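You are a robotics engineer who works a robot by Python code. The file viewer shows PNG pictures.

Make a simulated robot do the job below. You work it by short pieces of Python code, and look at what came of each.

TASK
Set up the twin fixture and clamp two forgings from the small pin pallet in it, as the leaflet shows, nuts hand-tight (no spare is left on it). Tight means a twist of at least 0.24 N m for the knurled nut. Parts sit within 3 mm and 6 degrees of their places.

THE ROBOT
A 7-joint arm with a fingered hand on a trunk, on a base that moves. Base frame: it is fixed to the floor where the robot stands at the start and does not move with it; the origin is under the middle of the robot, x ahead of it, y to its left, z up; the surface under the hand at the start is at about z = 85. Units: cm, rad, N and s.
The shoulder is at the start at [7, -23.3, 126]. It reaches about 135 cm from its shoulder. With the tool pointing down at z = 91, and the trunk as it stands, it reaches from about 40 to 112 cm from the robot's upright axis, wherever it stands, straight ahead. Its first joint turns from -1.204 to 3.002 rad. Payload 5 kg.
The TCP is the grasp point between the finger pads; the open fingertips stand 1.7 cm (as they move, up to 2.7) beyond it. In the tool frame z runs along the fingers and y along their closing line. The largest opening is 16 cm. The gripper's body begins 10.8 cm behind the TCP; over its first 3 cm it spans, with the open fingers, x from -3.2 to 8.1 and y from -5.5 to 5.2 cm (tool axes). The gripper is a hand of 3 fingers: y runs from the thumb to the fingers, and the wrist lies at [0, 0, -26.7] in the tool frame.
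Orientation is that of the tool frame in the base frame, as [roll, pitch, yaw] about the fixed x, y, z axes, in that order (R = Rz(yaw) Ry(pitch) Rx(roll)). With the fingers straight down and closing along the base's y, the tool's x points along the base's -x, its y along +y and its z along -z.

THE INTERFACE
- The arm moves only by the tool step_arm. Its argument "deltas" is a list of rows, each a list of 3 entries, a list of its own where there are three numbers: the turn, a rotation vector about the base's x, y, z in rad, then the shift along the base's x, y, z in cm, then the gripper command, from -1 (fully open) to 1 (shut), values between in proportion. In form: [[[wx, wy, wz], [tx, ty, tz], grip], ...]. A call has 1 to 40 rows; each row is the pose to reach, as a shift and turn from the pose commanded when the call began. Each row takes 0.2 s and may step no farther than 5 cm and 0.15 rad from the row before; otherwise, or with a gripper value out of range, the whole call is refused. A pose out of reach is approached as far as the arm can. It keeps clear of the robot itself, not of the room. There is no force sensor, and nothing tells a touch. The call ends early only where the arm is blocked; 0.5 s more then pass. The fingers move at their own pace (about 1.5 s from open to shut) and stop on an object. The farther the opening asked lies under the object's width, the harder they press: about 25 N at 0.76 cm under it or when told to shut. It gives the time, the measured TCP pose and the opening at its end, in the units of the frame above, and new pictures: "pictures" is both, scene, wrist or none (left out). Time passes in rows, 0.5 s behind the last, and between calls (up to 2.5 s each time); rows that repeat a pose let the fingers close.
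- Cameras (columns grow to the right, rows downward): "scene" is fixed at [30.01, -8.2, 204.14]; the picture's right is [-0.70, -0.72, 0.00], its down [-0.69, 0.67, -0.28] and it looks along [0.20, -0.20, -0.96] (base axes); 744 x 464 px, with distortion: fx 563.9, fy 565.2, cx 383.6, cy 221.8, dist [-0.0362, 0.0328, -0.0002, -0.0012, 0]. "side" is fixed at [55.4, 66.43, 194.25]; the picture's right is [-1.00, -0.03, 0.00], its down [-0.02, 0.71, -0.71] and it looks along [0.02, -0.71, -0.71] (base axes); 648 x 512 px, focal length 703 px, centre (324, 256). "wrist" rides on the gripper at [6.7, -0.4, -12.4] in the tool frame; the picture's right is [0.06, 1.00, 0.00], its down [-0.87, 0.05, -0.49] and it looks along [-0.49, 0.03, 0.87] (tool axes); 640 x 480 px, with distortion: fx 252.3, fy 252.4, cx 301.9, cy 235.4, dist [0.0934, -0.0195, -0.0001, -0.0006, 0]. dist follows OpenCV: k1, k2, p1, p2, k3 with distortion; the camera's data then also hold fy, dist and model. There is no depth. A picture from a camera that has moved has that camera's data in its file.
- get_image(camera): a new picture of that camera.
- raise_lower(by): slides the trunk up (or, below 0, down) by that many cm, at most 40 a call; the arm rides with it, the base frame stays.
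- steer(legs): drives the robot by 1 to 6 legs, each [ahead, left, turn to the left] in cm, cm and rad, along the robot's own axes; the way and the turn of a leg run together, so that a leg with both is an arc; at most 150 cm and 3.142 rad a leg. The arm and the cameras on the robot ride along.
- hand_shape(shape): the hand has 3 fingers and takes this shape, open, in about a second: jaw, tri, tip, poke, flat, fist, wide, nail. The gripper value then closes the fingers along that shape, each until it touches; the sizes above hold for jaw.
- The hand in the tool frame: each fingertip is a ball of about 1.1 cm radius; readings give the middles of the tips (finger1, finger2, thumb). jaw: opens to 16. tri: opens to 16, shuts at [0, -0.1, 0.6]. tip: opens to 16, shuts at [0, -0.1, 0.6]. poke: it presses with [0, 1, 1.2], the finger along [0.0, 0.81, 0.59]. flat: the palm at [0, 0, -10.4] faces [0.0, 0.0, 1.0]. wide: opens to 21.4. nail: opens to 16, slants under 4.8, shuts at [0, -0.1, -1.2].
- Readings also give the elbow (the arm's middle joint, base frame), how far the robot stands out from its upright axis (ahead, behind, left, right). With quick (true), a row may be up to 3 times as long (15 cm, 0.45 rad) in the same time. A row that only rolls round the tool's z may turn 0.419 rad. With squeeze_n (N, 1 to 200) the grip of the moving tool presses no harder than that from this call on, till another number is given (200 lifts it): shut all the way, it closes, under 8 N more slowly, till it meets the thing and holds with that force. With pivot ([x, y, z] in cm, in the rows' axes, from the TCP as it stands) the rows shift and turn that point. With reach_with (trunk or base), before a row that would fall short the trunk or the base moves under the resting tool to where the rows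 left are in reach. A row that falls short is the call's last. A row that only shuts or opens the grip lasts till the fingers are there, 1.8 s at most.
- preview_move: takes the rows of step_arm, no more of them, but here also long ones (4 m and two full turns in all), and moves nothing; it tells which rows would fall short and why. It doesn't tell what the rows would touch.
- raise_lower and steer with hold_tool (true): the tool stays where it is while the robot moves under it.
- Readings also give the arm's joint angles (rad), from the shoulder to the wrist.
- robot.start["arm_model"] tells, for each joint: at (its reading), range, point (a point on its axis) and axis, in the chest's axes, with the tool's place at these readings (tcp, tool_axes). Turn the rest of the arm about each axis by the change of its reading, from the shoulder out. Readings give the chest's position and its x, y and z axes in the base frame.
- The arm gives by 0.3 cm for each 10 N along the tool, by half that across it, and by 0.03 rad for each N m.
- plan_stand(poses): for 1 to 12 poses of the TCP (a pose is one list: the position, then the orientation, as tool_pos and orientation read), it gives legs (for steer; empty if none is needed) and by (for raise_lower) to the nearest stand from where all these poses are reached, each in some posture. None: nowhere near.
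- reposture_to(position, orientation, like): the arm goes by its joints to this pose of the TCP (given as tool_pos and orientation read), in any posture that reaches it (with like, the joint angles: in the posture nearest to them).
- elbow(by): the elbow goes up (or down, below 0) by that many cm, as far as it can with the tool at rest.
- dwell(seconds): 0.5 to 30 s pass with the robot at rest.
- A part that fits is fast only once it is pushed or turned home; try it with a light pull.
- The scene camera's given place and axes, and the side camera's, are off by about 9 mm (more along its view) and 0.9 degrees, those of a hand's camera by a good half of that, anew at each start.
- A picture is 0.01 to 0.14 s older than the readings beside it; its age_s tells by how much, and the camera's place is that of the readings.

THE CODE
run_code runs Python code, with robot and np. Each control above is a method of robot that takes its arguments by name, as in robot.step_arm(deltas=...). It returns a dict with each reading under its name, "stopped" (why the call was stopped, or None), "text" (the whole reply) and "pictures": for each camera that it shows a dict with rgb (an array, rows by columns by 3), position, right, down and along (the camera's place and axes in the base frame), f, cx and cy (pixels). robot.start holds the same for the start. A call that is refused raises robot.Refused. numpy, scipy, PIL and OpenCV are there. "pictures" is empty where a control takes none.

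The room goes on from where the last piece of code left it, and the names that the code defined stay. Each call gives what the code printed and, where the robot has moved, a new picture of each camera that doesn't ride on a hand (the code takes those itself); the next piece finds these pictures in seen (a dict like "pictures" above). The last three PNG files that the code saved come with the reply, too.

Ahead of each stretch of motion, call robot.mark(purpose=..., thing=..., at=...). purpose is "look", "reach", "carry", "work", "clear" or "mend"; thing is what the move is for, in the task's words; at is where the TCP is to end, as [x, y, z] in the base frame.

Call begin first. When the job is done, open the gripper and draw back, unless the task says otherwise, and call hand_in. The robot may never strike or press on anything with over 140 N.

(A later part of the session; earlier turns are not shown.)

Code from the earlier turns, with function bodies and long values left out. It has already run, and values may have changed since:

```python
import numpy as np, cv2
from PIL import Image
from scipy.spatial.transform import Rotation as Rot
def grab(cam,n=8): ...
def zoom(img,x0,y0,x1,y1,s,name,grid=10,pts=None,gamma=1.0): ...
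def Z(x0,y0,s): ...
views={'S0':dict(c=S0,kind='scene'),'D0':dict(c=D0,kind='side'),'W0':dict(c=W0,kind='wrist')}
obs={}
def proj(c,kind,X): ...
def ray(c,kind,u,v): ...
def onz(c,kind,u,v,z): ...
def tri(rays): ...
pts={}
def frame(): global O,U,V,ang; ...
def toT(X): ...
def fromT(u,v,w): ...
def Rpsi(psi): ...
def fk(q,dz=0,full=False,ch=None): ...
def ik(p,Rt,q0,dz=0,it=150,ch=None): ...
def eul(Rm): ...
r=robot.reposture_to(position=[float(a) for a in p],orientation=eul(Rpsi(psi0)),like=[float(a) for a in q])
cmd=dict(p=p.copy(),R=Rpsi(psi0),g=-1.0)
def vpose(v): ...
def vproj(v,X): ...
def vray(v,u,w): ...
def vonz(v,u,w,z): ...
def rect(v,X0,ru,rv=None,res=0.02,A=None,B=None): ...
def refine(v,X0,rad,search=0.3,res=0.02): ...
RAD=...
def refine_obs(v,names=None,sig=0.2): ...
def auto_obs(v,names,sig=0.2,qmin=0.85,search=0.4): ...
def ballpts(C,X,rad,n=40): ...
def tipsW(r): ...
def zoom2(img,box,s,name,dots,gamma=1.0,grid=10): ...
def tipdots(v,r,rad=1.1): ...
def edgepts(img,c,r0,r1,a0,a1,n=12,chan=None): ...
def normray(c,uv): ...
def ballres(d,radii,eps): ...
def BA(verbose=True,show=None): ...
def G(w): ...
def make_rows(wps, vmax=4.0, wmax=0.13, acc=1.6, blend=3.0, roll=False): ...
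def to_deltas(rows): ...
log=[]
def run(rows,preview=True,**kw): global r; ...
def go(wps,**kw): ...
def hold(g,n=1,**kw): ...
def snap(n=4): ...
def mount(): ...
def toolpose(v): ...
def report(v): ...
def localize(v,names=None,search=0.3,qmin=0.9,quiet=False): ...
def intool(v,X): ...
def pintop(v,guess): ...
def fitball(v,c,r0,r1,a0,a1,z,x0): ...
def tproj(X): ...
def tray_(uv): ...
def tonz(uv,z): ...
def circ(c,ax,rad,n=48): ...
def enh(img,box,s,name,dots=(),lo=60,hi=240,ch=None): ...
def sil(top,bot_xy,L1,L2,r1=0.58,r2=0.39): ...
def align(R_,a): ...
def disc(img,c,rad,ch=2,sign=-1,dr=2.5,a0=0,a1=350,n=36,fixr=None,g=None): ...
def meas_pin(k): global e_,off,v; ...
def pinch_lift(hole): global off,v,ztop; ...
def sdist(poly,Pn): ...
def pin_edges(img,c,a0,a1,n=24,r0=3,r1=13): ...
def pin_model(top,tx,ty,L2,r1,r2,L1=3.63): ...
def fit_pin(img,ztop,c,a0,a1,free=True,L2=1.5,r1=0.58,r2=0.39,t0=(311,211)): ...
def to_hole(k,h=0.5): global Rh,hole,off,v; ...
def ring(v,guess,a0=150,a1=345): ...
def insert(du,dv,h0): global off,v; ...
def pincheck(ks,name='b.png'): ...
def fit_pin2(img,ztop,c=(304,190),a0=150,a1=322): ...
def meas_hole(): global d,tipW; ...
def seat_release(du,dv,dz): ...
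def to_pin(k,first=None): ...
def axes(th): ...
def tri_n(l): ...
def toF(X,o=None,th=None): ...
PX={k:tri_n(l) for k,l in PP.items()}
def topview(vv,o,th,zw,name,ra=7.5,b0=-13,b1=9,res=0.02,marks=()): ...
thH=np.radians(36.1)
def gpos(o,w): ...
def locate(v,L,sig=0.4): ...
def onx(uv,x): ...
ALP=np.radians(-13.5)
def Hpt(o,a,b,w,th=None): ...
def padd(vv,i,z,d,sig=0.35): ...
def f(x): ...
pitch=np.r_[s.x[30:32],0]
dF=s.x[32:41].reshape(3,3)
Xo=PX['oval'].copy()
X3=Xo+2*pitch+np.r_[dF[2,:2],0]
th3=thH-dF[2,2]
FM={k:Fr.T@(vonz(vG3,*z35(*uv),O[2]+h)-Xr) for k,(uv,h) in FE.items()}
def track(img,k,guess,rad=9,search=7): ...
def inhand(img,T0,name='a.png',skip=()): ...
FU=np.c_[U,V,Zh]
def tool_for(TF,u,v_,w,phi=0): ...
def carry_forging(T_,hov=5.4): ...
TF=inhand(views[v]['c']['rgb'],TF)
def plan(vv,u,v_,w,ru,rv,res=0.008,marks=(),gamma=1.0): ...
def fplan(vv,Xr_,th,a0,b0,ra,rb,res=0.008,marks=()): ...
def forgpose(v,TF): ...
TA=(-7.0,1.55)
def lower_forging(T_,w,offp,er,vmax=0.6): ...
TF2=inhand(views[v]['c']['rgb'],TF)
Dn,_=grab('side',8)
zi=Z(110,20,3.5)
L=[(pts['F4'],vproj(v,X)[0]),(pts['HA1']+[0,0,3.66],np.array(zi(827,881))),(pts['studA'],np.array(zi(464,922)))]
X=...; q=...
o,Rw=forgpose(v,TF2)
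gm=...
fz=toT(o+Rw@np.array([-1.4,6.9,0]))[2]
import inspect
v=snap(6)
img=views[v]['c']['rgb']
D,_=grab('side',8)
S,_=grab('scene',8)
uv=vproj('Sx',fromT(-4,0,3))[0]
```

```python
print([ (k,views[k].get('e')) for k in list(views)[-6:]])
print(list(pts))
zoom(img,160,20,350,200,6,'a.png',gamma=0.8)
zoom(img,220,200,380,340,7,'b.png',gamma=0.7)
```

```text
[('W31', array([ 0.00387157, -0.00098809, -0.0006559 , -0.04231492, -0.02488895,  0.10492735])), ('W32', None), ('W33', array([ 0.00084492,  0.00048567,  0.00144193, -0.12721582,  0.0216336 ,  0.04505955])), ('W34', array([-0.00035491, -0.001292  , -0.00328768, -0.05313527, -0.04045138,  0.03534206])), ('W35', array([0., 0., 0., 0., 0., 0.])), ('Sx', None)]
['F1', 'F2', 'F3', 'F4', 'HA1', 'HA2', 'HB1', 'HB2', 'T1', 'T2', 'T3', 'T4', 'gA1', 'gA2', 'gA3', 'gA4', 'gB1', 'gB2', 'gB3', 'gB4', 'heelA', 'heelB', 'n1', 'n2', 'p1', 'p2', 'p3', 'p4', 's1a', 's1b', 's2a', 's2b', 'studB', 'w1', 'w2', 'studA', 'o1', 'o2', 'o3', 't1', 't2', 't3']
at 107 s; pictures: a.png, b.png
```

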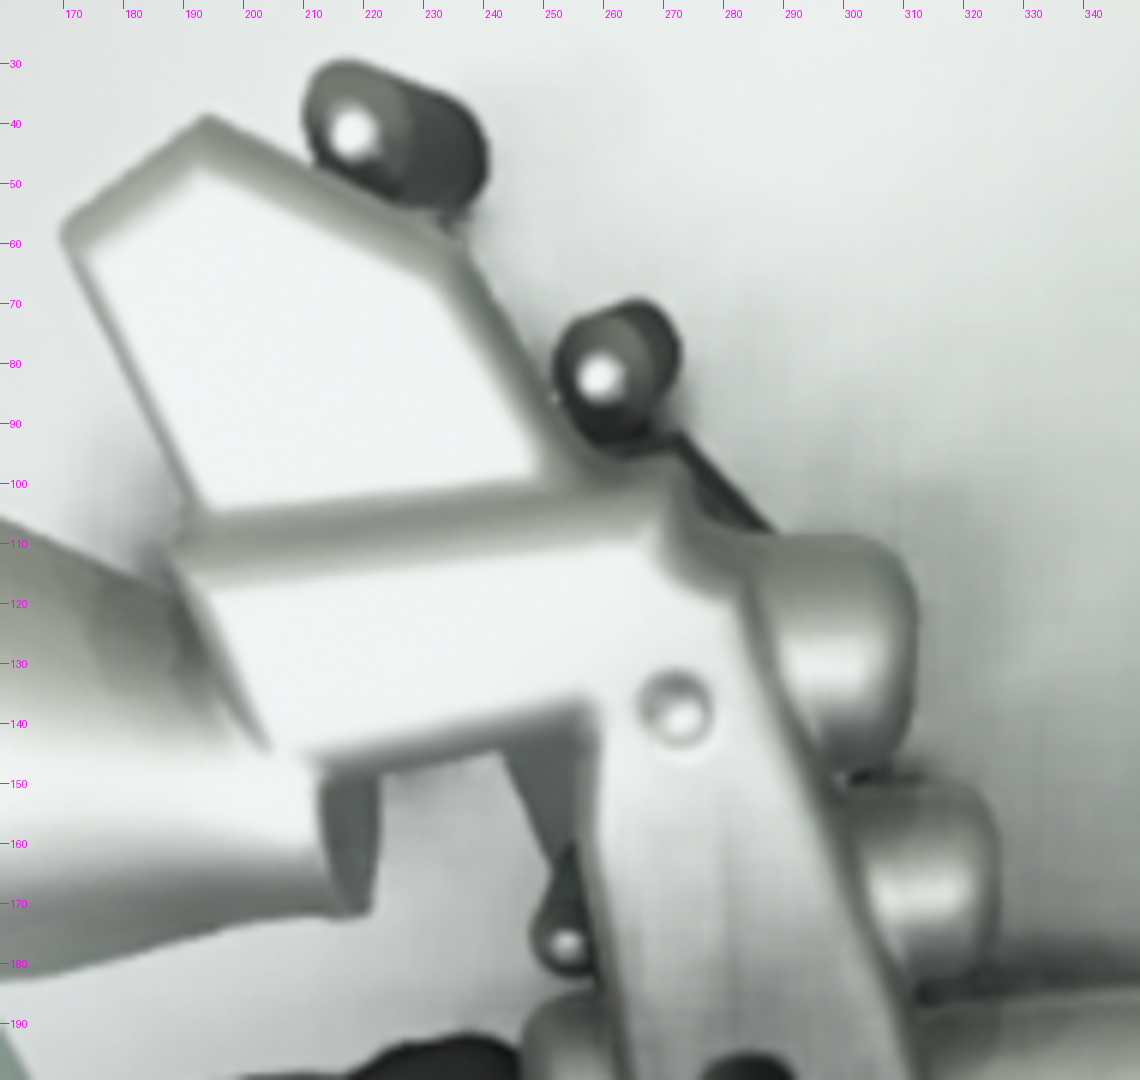

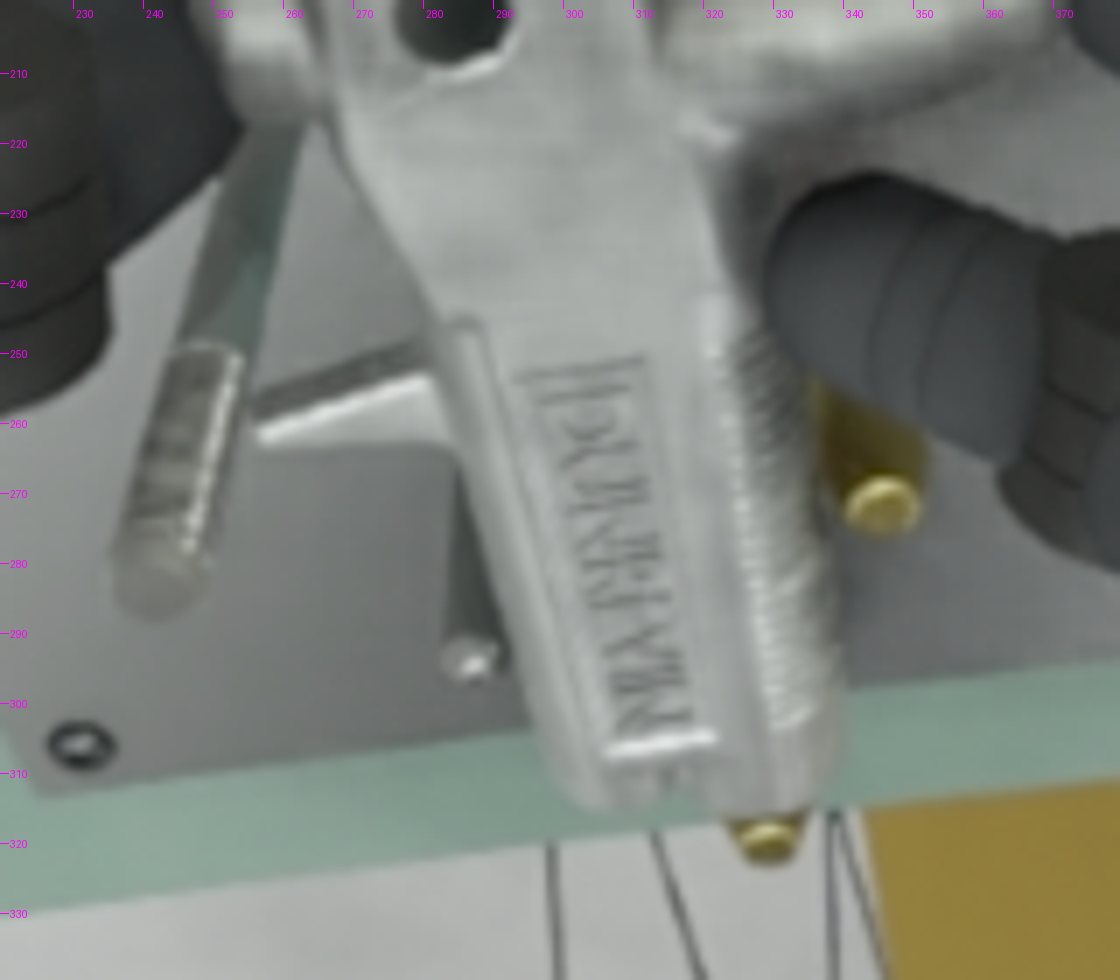

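```python
views['W35']['e']=views['W34']['e'].copy()
o,Rw=forgpose('W35',TF2); report('W35')
Uv=FU[:,0]; Vv=FU[:,1]
def relmove(o,du,dv,dw,pitch=0,roll=0,yaw=0):
    Rr=Rot.from_rotvec(FU@np.radians([pitch,roll,yaw])).as_matrix()
    return o+Rr@(cmd['p']-o)+du*Uv+dv*Vv+np.array([0,0,dw]),Rr@cmd['R']
p1,R1=relmove(o,-0.07,-0.05,0.05)
p2,R2=relmove(o,-0.07,-0.05,-0.45,pitch=-1.8)
robot.mark(purpose='carry',thing='forging',at=[float(a) for a in p2-[0,0,0.4]])
go([(p1,R1,1.0),(p2,R2,1.0)],vmax=0.2,acc=0.2,blend=0.03,wmax=0.012)
v=snap(6); img=views[v]['c']['rgb']
TF3=inhand(img,TF2); 
views[v]['e']=views['W34']['e'].copy(); forgpose(v,TF3)
zoom(img,160,20,350,200,6,'b.png',gamma=0.8)
```

```text
forging at [-6.93  1.52  3.16] rot deg (pitch,roll,yaw) [ 2.52 -0.27  0.13]
W35 tool [ 53.06 -31.84  91.19] minus cmd [-0.01 -0.02  0.21] [-0.0039  0.0008 -0.0012] minus reading [0.01 0.01 0.15]
t 107.9 stopped None pos [53.03, -31.81, 90.55] err [-0.06 -0.06 -0.03] [ 0.001 -0.003  0.004] w 5.91 tips [[1.46, 4.97, 0.61], [-1.49, 2.61, 0.3], [0.0, -4.16, 0.51]] q [1.524, 0.976, -2.007, 1.852, -1.124, -0.049, -1.391]
[('finT', np.float32(0.76)), ('finL', np.float32(0.93)), ('dimple', np.float32(0.74)), ('oval', np.float32(0.74)), ('labTL', np.float32(0.61))] res [-0.3  0.1  0.3 -0.2 -0.2  0.1  0.6  0.  -0.1 -0.   0.3] sd [0.014 0.008 0.003 0.014 0.022 0.034]
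t [ 1.21 -1.15  0.75] rot vs start (forging axes, deg) [ 9.03 -0.32  0.5 ]
forging at [-6.82  1.68  2.6 ] rot deg (pitch,roll,yaw) [ 2.9  -0.27  0.55]
at 108 s; pictures: scene, side, a.png, b.png
```

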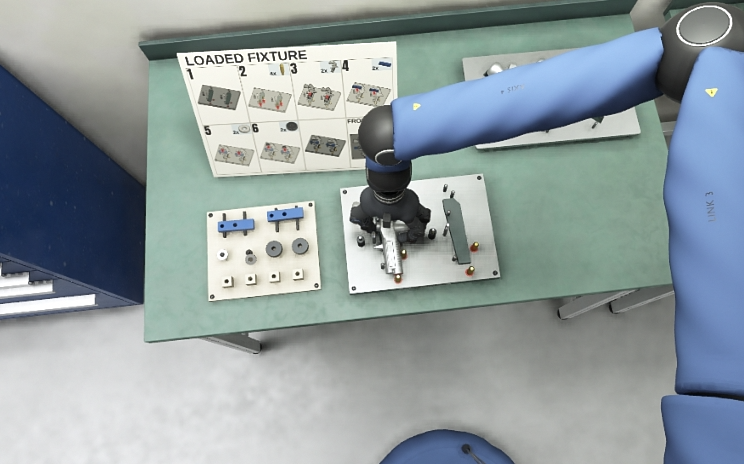

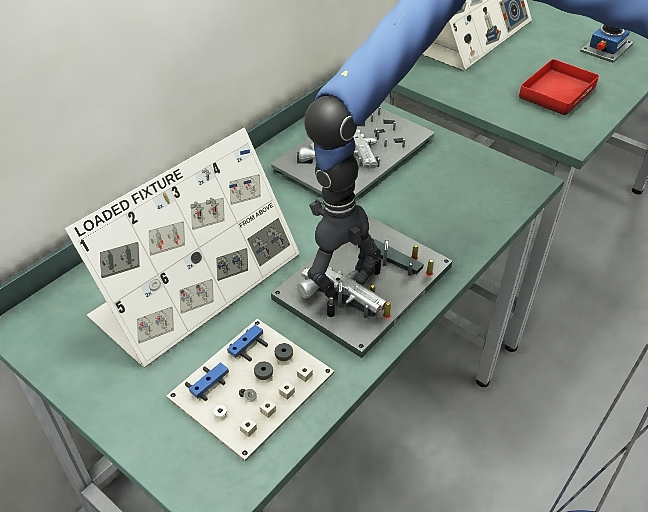

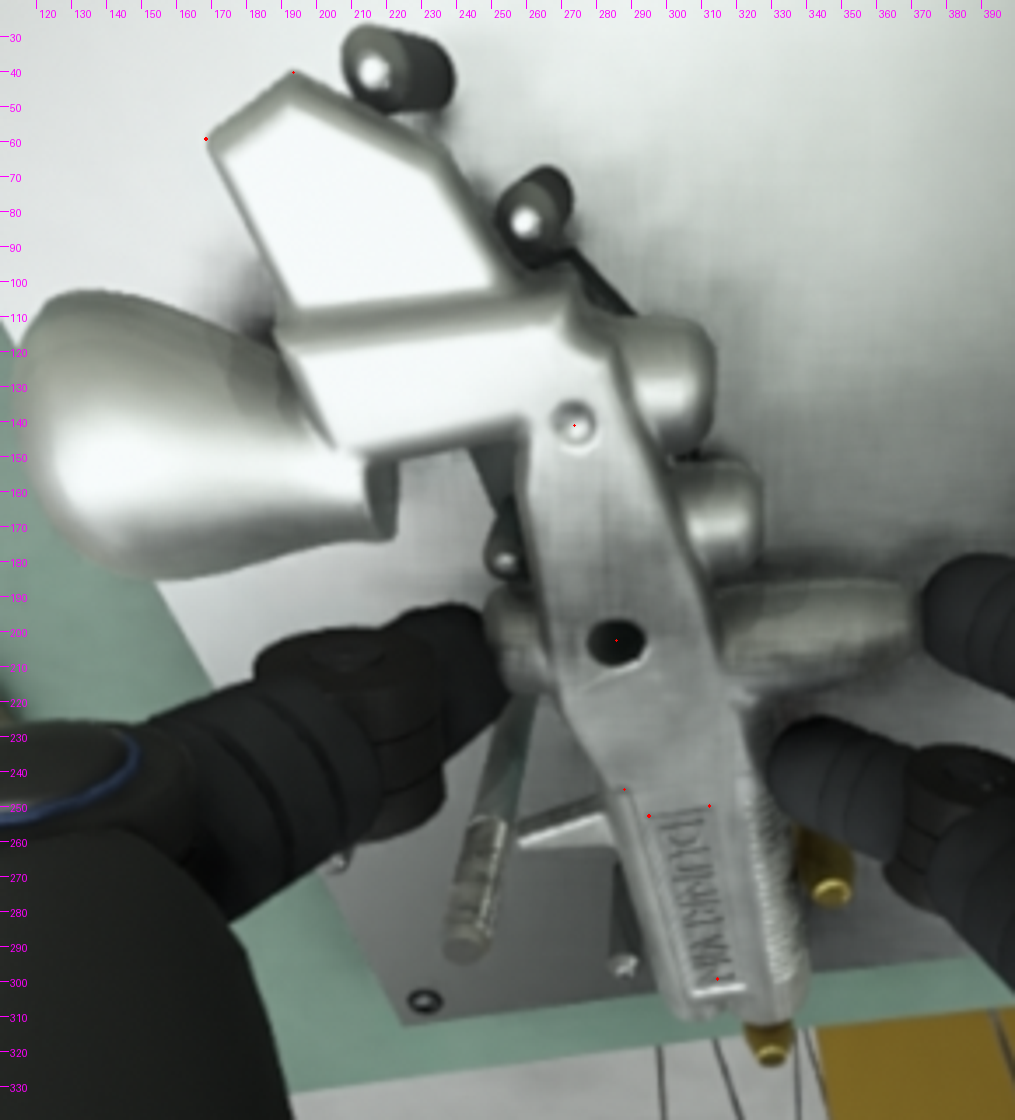

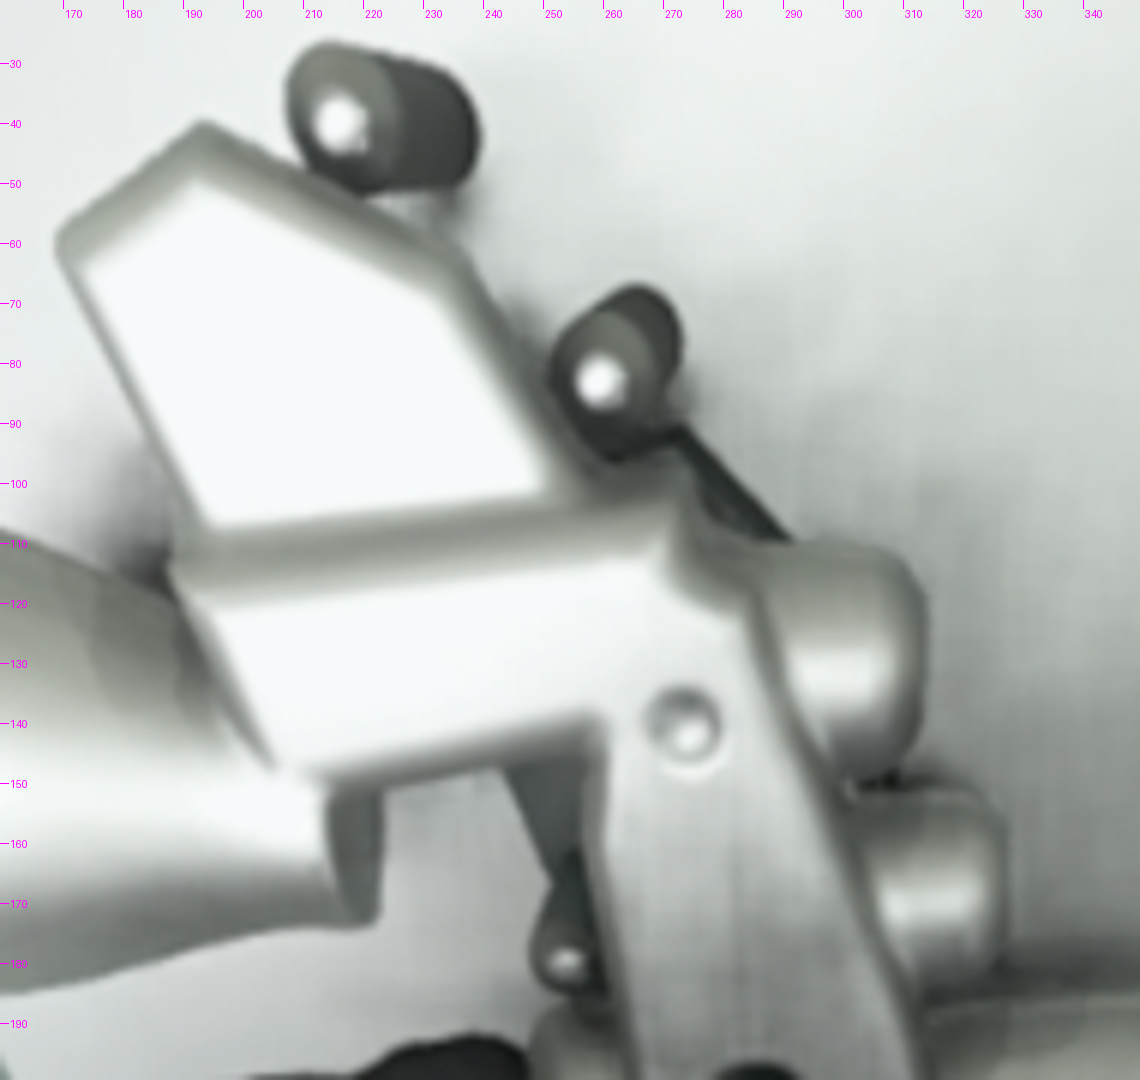

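```python
print([(k,o_) for k,o_ in obs.items() if k[0] in('W33','W34')])
for k in ['F1','F2','F3','F4','HA1','HA2','HB1','HB2','gA1','gB3','studA','studB','heelA','heelB']:
    print(k,toT(pts[k]).round(2),vproj(v,pts[k])[0].round(1))
print(RAD)
Image.fromarray(img).resize((1280,960),Image.BICUBIC).save('a.png')
```

```text
[(('W33', 'F1'), (np.float64(114.30655169344513), np.float64(21.952615684115756), 0.25)), (('W33', 'F4'), (np.float64(238.68597074868433), np.float64(289.02797473754043), 0.25)), (('W33', 'T2'), (np.float64(24.73980738842363), np.float64(81.04706015878739), 0.25))]
F1 [-14.97  10.8   -0.  ] [70.1 13.2]
F2 [14.96 10.78 -0.  ] [734.4 -95.7]
F3 [ 14.99 -10.79   0.  ] [571.1 267.7]
F4 [-14.98 -10.79   0.  ] [230.7 308. ]
HA1 [-3.86 -5.    0.  ] [338.8 245.8]
HA2 [ -5.57 -10.02  -0.  ] [325.  289.7]
HB1 [11.33 -5.    0.01] [548.3 216.6]
HB2 [  9.61 -10.     0.  ] [501.7 268.8]
gA1 [-8.23  8.71  3.08] [215.8  46.6]
gB3 [6.8  2.83 3.03] [559.4 127. ]
studA [-9.72 -1.22  7.16] [240.3 291.1]
studB [ 5.54 -1.22  7.18] [566.8 250.4]
heelA [-12.47  -1.28   4.8 ] [203.  268.1]
heelB [ 2.71 -1.26  4.86] [467.2 230.9]
{'T1': 0.68, 'T2': 0.68, 'T3': 0.68, 'T4': 0.68, 'F1': 0.68, 'F2': 0.68, 'F3': 0.68, 'F4': 0.68, 'HA1': 0.62, 'HA2': 0.62, 'HB1': 0.62, 'HB2': 0.62, 's1a': 0.6, 's1b': 0.6, 's2a': 0.6, 's2b': 0.6}
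at 108 s; pictures: a.png
```

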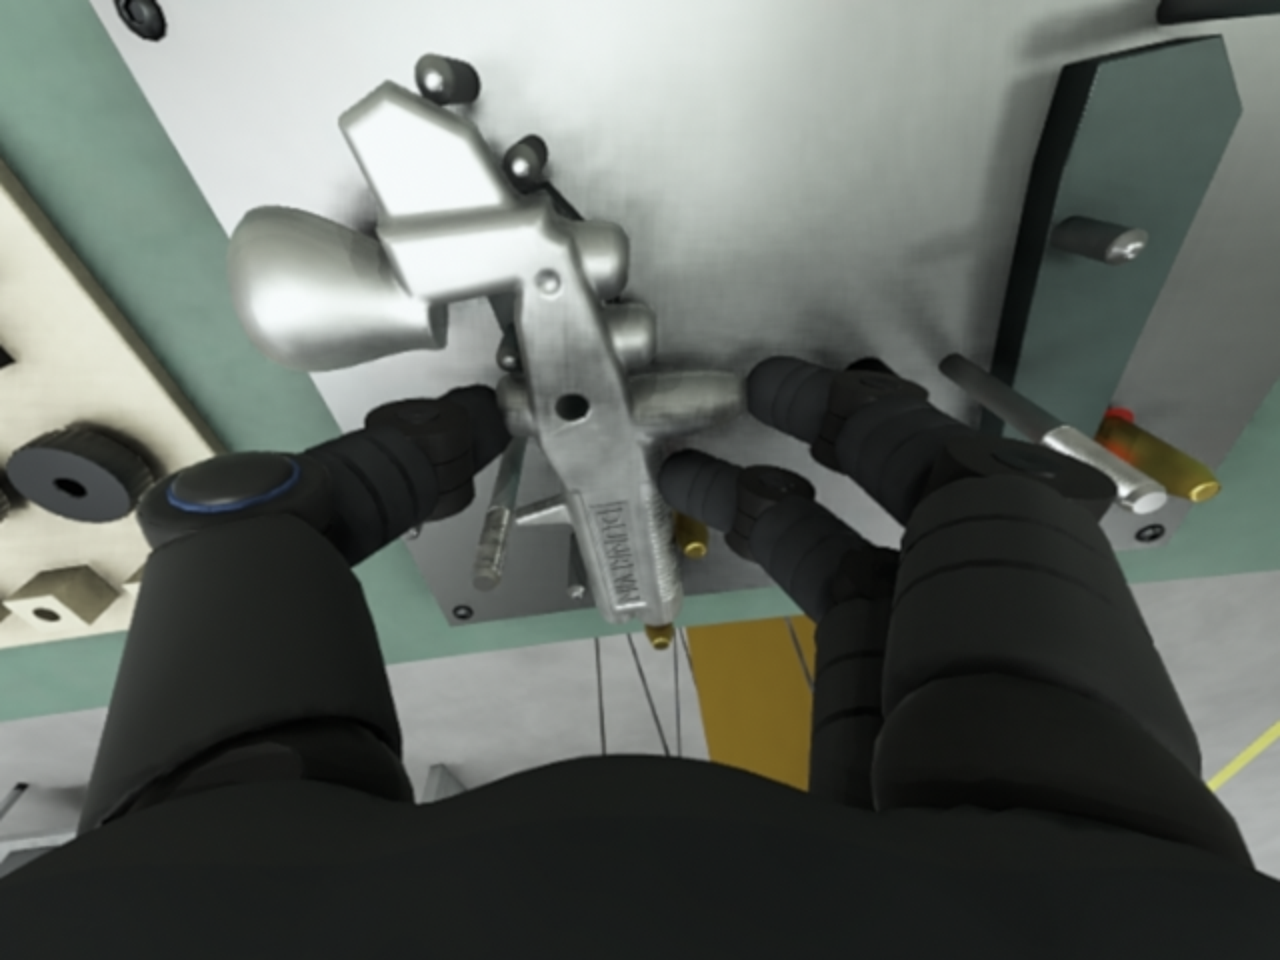

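```python
def autoloc(v,names,search=0.45):
    views[v]['e']=np.zeros(6); L=[]
    for k in names:
        X,q=refine(v,pts[k],0.6,search); print(k,round(q,2),vproj(v,X)[0].round(1)); L.append((pts[k],vproj(v,X)[0]))
    return L
L=autoloc(v,['F3','F4'])
L+= [(pts['F1'],np.array([70.2,7.8])),(pts['studB'],np.array([575.2,250.0])),(pts['studA'],np.array([242.8,288.8]))]
locate(v,L); o,Rw=forgpose(v,TF3)
```

```text
F3 0.74 [574.5 266. ]
F4 0.82 [230.9 305.6]
res [ 0.5  0.7  1.2  0.7  0.2 -0.6 -1.2 -0.7 -0.   0.8] [ 0.006 -0.    -0.001  0.002  0.113 -0.07 ]
W36 tool [ 53.23 -31.78  90.58] minus cmd [ 0.13 -0.02 -0.01] [0.0051 0.0028 0.0026] minus reading [0.2  0.03 0.03]
forging at [-7.01  1.54  2.54] rot deg (pitch,roll,yaw) [ 2.55 -0.09  0.6 ]
at 108 s; pictures: none, as the robot has not moved
```

```python
p2,R2=relmove(o,0,-0.02,-0.48,pitch=-2.0)
robot.mark(purpose='carry',thing='forging',at=[float(a) for a in p2])
go([(p2,R2,1.0)],vmax=0.2,acc=0.2,blend=0.03,wmax=0.012)
v=snap(6); img=views[v]['c']['rgb']
TF4=inhand(img,TF3); 
L=autoloc(v,['F3','F4'])
Image.fromarray(img).resize((1280,960),Image.BICUBIC).save('b.png')
```

```text
t 109.1 stopped None pos [53.14, -31.89, 90.15] err [ 0.04 -0.13 -0.  ] [-0.003  0.002  0.004] w 5.88 tips [[1.46, 4.97, 0.61], [-1.49, 2.61, 0.3], [0.0, -4.16, 0.51]] q [1.515, 0.965, -2.012, 1.82, -1.121, -0.009, -1.407]
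[('finT', np.float32(0.68)), ('finL', np.float32(0.95)), ('dimple', np.float32(0.78)), ('oval', np.float32(0.74)), ('labTL', np.float32(0.68)), ('labTR', np.float32(0.56))] res [-0.1  0.1  0.2 -0.2 -0.3  0.1  0.2  0.  -0.5  0.2  0.5 -0.3  0.2] sd [0.013 0.009 0.003 0.014 0.022 0.032]
t [ 1.19 -1.17  0.8 ] rot vs start (forging axes, deg) [ 8.13 -0.41  0.14]
F3 0.54 [576.3 265.9]
F4 0.82 [230.7 305.7]
at 109 s; pictures: scene, side, a.png, b.png
```

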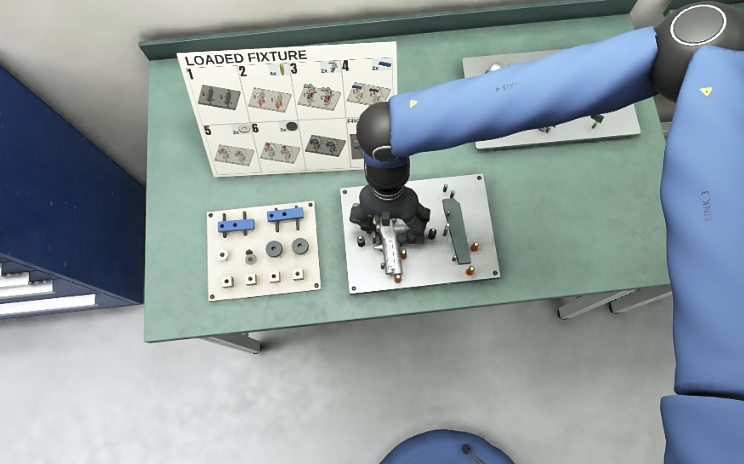

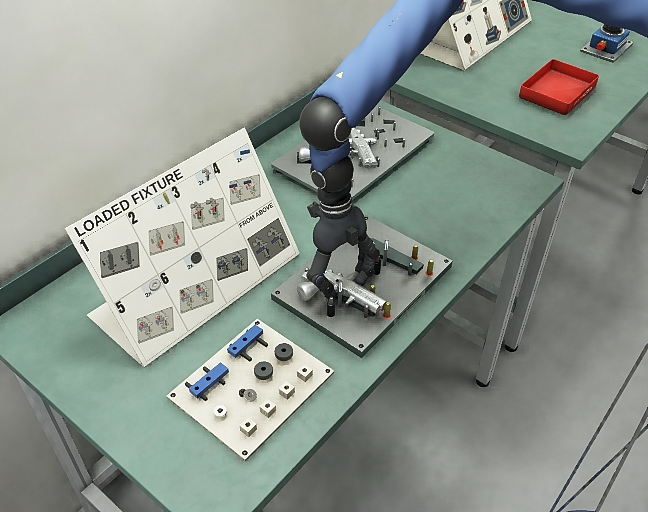

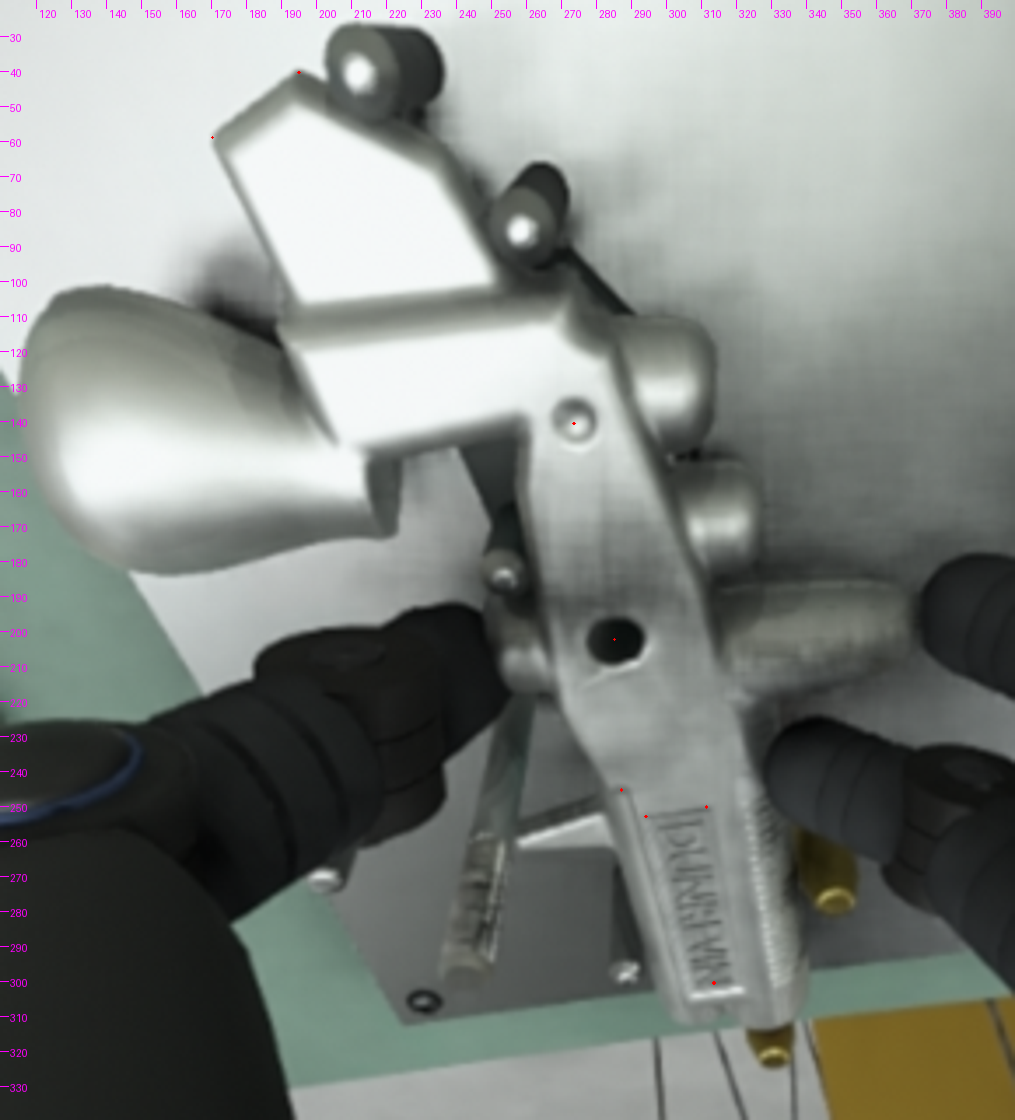

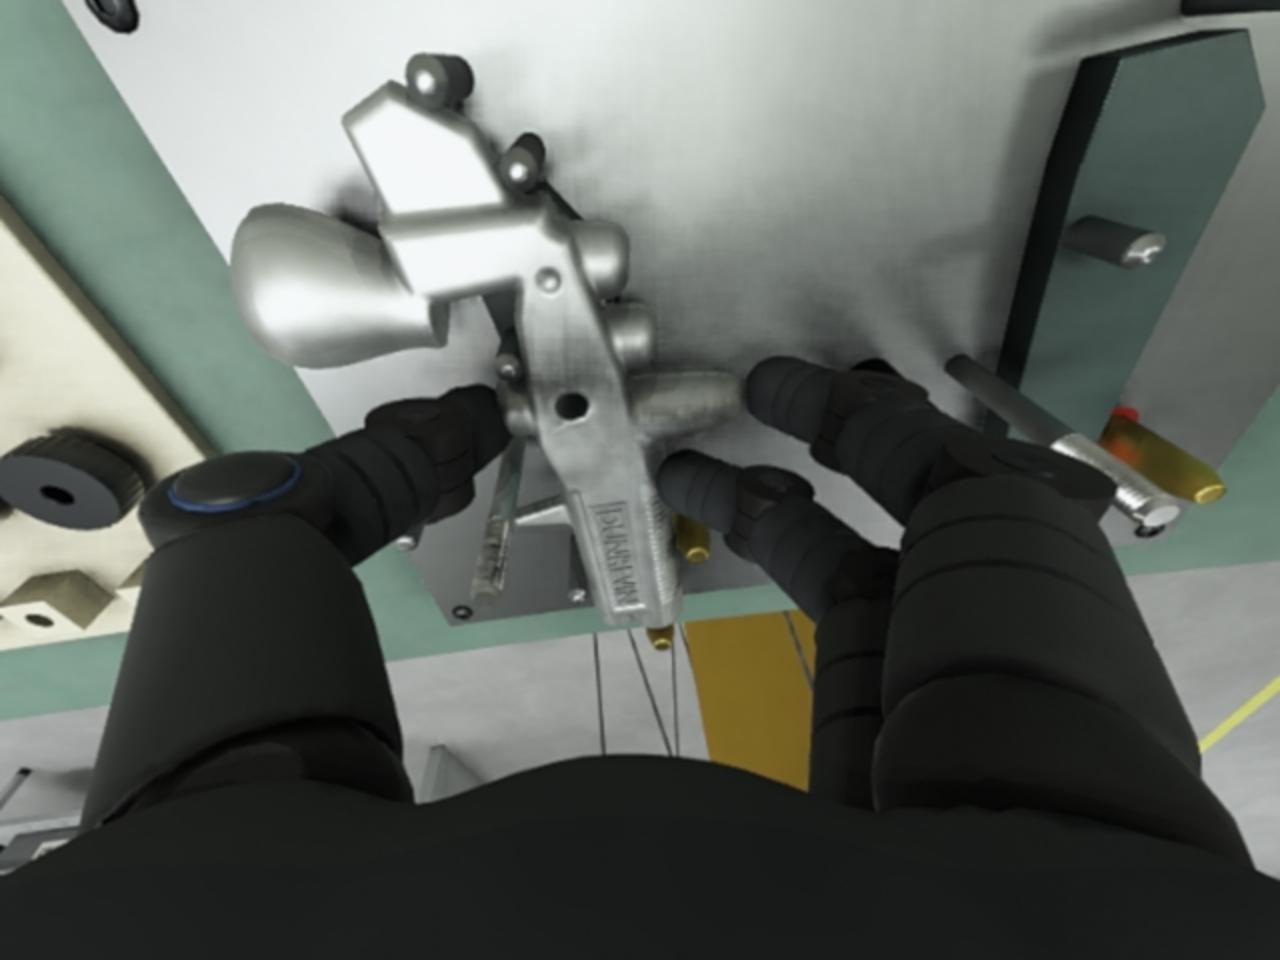

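```python
L=[L[1],(pts['F1'],np.array([55.5,3.0])),(pts['studB'],np.array([580.2,256.8])),(pts['studA'],np.array([242.4,296.0])),(pts['heelA'],np.array([202.0,270.8]))]
locate(v,L); o,Rw=forgpose(v,TF4)
p_,R_=toolpose(v)
for nm,t in zip(['f1','f2','th'],r['fingertips']): print(nm,toT(p_+R_@np.array(t)).round(2))
for w_ in (7.9,8.3):
    for nm,t in zip(['f1','f2','th'],[[1.5,w_/2+1.1,0.6],[-1.5,w_/2+1.1,0.6],[0,-w_/2-1.17,0.5]]): print(w_,nm,toT(p_+R_@np.array(t)).round(2))
print(np.degrees(Rot.from_matrix(R_).as_euler('xyz')))
```

```text
res [ 0.8  0.5  0.1 -0.5 -0.4 -0.5 -0.6  0.7  1.2  0.4] [ 0.001  0.004  0.006 -0.115  0.075 -0.058]
W37 tool [ 53.2  -31.79  90.17] minus cmd [ 0.1  -0.03  0.02] [0.0024 0.0005 0.0013] minus reading [0.06 0.1  0.02]
forging at [-7.01  1.48  2.04] rot deg (pitch,roll,yaw) [-0.15 -0.24  0.18]
f1 [-0.97  0.37  2.4 ]
f2 [-3.95 -1.88  3.05]
th [-10.19   1.07   2.4 ]
7.9 f1 [-0.89  0.4   2.41]
7.9 f2 [-1.58 -2.49  2.84]
7.9 th [-11.13   1.29   2.38]
8.3 f1 [-0.69  0.35  2.42]
8.3 f2 [-1.38 -2.54  2.85]
8.3 th [-11.32   1.33   2.37]
[178.03719241   8.26148262 -52.0018903 ]
at 109 s; pictures: none, as the robot has not moved
```

```python
for c_,rr in log[-14:]:
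    print(rr['clock'],toT(c_['p']).round(2),np.degrees(Rot.from_matrix(c_['R']).as_euler('xyz')).round(1),round(c_['g'],3),rr['gripper_width'])
print(Xo,pitch,dF,thH,ALP,toT(Xo),PX.keys())
X2=Xo+pitch+np.r_[dF[1,:2],0]; th2=thH-dF[1,2]
print(toT(X2),np.degrees(th2))
try: print(toT(X3),np.degrees(th3))
except Exception as e: print(e)
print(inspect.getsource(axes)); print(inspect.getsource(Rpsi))
for k in PX: print(k,toT(PX[k]).round(2))
print([(k,views[k]['c']['cmd']['p'].round(1)) for k in list(views) if k.startswith('W')][-12:])
```

```text
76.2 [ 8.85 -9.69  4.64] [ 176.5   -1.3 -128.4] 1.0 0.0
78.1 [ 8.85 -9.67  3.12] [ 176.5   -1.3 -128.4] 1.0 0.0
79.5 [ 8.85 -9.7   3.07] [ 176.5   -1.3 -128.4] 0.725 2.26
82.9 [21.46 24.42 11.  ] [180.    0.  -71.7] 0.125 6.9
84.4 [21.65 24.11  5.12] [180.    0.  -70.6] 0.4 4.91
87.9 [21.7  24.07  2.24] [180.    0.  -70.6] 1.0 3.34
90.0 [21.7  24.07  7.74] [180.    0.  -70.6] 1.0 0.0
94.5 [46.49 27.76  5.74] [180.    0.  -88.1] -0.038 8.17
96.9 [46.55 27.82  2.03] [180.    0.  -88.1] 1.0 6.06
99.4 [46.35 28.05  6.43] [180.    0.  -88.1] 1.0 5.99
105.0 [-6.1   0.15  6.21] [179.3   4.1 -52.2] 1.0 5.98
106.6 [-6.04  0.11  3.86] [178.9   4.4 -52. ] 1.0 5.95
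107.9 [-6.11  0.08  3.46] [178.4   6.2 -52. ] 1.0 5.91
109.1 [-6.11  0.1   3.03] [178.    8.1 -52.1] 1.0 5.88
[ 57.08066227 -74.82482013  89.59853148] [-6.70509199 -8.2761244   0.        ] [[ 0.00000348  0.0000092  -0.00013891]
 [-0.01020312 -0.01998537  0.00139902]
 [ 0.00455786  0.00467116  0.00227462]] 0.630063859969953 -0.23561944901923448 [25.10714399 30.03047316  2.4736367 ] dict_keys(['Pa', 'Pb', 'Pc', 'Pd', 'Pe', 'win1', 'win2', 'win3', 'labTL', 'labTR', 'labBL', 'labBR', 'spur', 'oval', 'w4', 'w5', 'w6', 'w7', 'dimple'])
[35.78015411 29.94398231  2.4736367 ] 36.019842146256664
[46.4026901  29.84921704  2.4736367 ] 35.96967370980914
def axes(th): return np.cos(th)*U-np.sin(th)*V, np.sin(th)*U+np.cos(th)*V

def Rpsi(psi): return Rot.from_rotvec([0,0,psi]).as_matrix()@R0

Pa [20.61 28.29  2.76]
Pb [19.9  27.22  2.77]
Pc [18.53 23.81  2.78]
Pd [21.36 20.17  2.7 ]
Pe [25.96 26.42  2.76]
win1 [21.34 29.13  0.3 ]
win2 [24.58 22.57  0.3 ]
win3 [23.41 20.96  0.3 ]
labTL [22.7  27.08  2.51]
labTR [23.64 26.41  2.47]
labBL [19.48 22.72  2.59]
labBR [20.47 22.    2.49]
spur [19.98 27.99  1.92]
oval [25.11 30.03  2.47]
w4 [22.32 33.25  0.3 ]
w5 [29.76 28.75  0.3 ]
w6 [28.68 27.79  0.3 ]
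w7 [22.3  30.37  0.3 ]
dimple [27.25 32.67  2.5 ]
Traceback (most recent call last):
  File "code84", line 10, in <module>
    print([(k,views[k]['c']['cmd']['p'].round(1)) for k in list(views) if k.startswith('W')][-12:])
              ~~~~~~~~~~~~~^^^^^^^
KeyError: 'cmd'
at 109 s; pictures: none, as the robot has not moved
```

```python
RG2=Rpsi(ang+np.pi-th2+ALP)
p_=cmd['p'].copy()
robot.mark(purpose='clear',thing='forging',at=[float(p_[0]),float(p_[1]),float(O[2]+10.5)])
hold(G(8.2))
ph=Hpt(X2,1.29,-1.50,5.8,th2)-np.array([0.02,0,-0.01])
robot.mark(purpose='reach',thing='second forging',at=[float(ph[0]),float(ph[1]),float(O[2]+2.02)])
rows=[(p_+[0,0,0.4],cmd['R'],G(8.2)),(p_+[0,0,1.2],cmd['R'],G(8.2))]
c0=dict(cmd); cmd['p']=rows[-1][0]
rows+=make_rows([(np.r_[p_[:2],O[2]+11.0],cmd['R'],G(8.2)),(np.r_[ph[:2],O[2]+10.5],RG2,G(8.3)),(ph,RG2,G(8.3))],vmax=4.2,acc=1.1,blend=2.5)
cmd.update(c0)
print(len(rows)); run(rows)
v=snap(6); img=views[v]['c']['rgb']
marks=np.vstack([vproj(v,PX[k]+pitch) for k in PX])
zoom2(img,(100,20,460,360),3.3,'a.png',marks)
print({k:vproj(v,PX[k]+pitch)[0].round(1) for k in PX})
D,_=grab('side',8); views['Dx']=dict(c=D,kind='side')
uv=vproj('Dx',fromT(-4,0,3))[0]
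zoom(D['rgb'],int(uv[0])-70,int(uv[1])-50,int(uv[0])+70,int(uv[1])+50,8,'b.png')
S,_=grab('scene',8); views['Sx']=dict(c=S,kind='scene')
uv=vproj('Sx',fromT(-4,0,3))[0]
zoom(S['rgb'],int(uv[0])-70,int(uv[1])-60,int(uv[0])+70,int(uv[1])+60,8,'c.png')
```

```text
t 110.5 stopped None pos [53.11, -31.84, 90.1] err [ 0.01 -0.08 -0.05] [-0.001 -0.002 -0.   ] w 8.2 tips [[1.54, 5.31, 0.58], [-1.5, 5.06, 0.62], [-0.01, -5.28, 0.52]] q [1.513, 0.967, -2.012, 1.824, -1.117, -0.012, -1.408]
21
t 115.2 stopped None pos [48.61, -82.22, 92.88] err [-0.09 -0.2  -0.05] [ 0.002 -0.001  0.001] w 8.22 tips [[1.53, 5.22, 0.61], [-1.52, 5.23, 0.72], [-0.01, -5.28, 0.52]] q [1.569, 1.365, -2.042, 1.274, -1.112, 0.129, -1.665]
{'Pa': array([259.1, 241.5]), 'Pb': array([263.8, 255.2]), 'Pc': array([283.9, 287.8]), 'Pd': array([337.1, 291.9]), 'Pe': array([326.8, 211.3]), 'win1': array([261.1, 214.7]), 'win2': array([342.8, 238.1]), 'win3': array([344.9, 256.7]), 'labTL': array([289.3, 232.4]), 'labTR': array([304.2, 229.9]), 'labBL': array([300.9, 286.9]), 'labBR': array([314.9, 284.3]), 'spur': array([258.5, 243.1]), 'oval': array([281.6, 184.2]), 'w4': array([226.7, 171.1]), 'w5': array([340.9, 140.4]), 'w6': array([338.3, 161.4]), 'w7': array([256.7, 196.9]), 'dimple': array([272.6, 130.4])}
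at 115 s; pictures: scene, side, a.png, b.png, c.png
```

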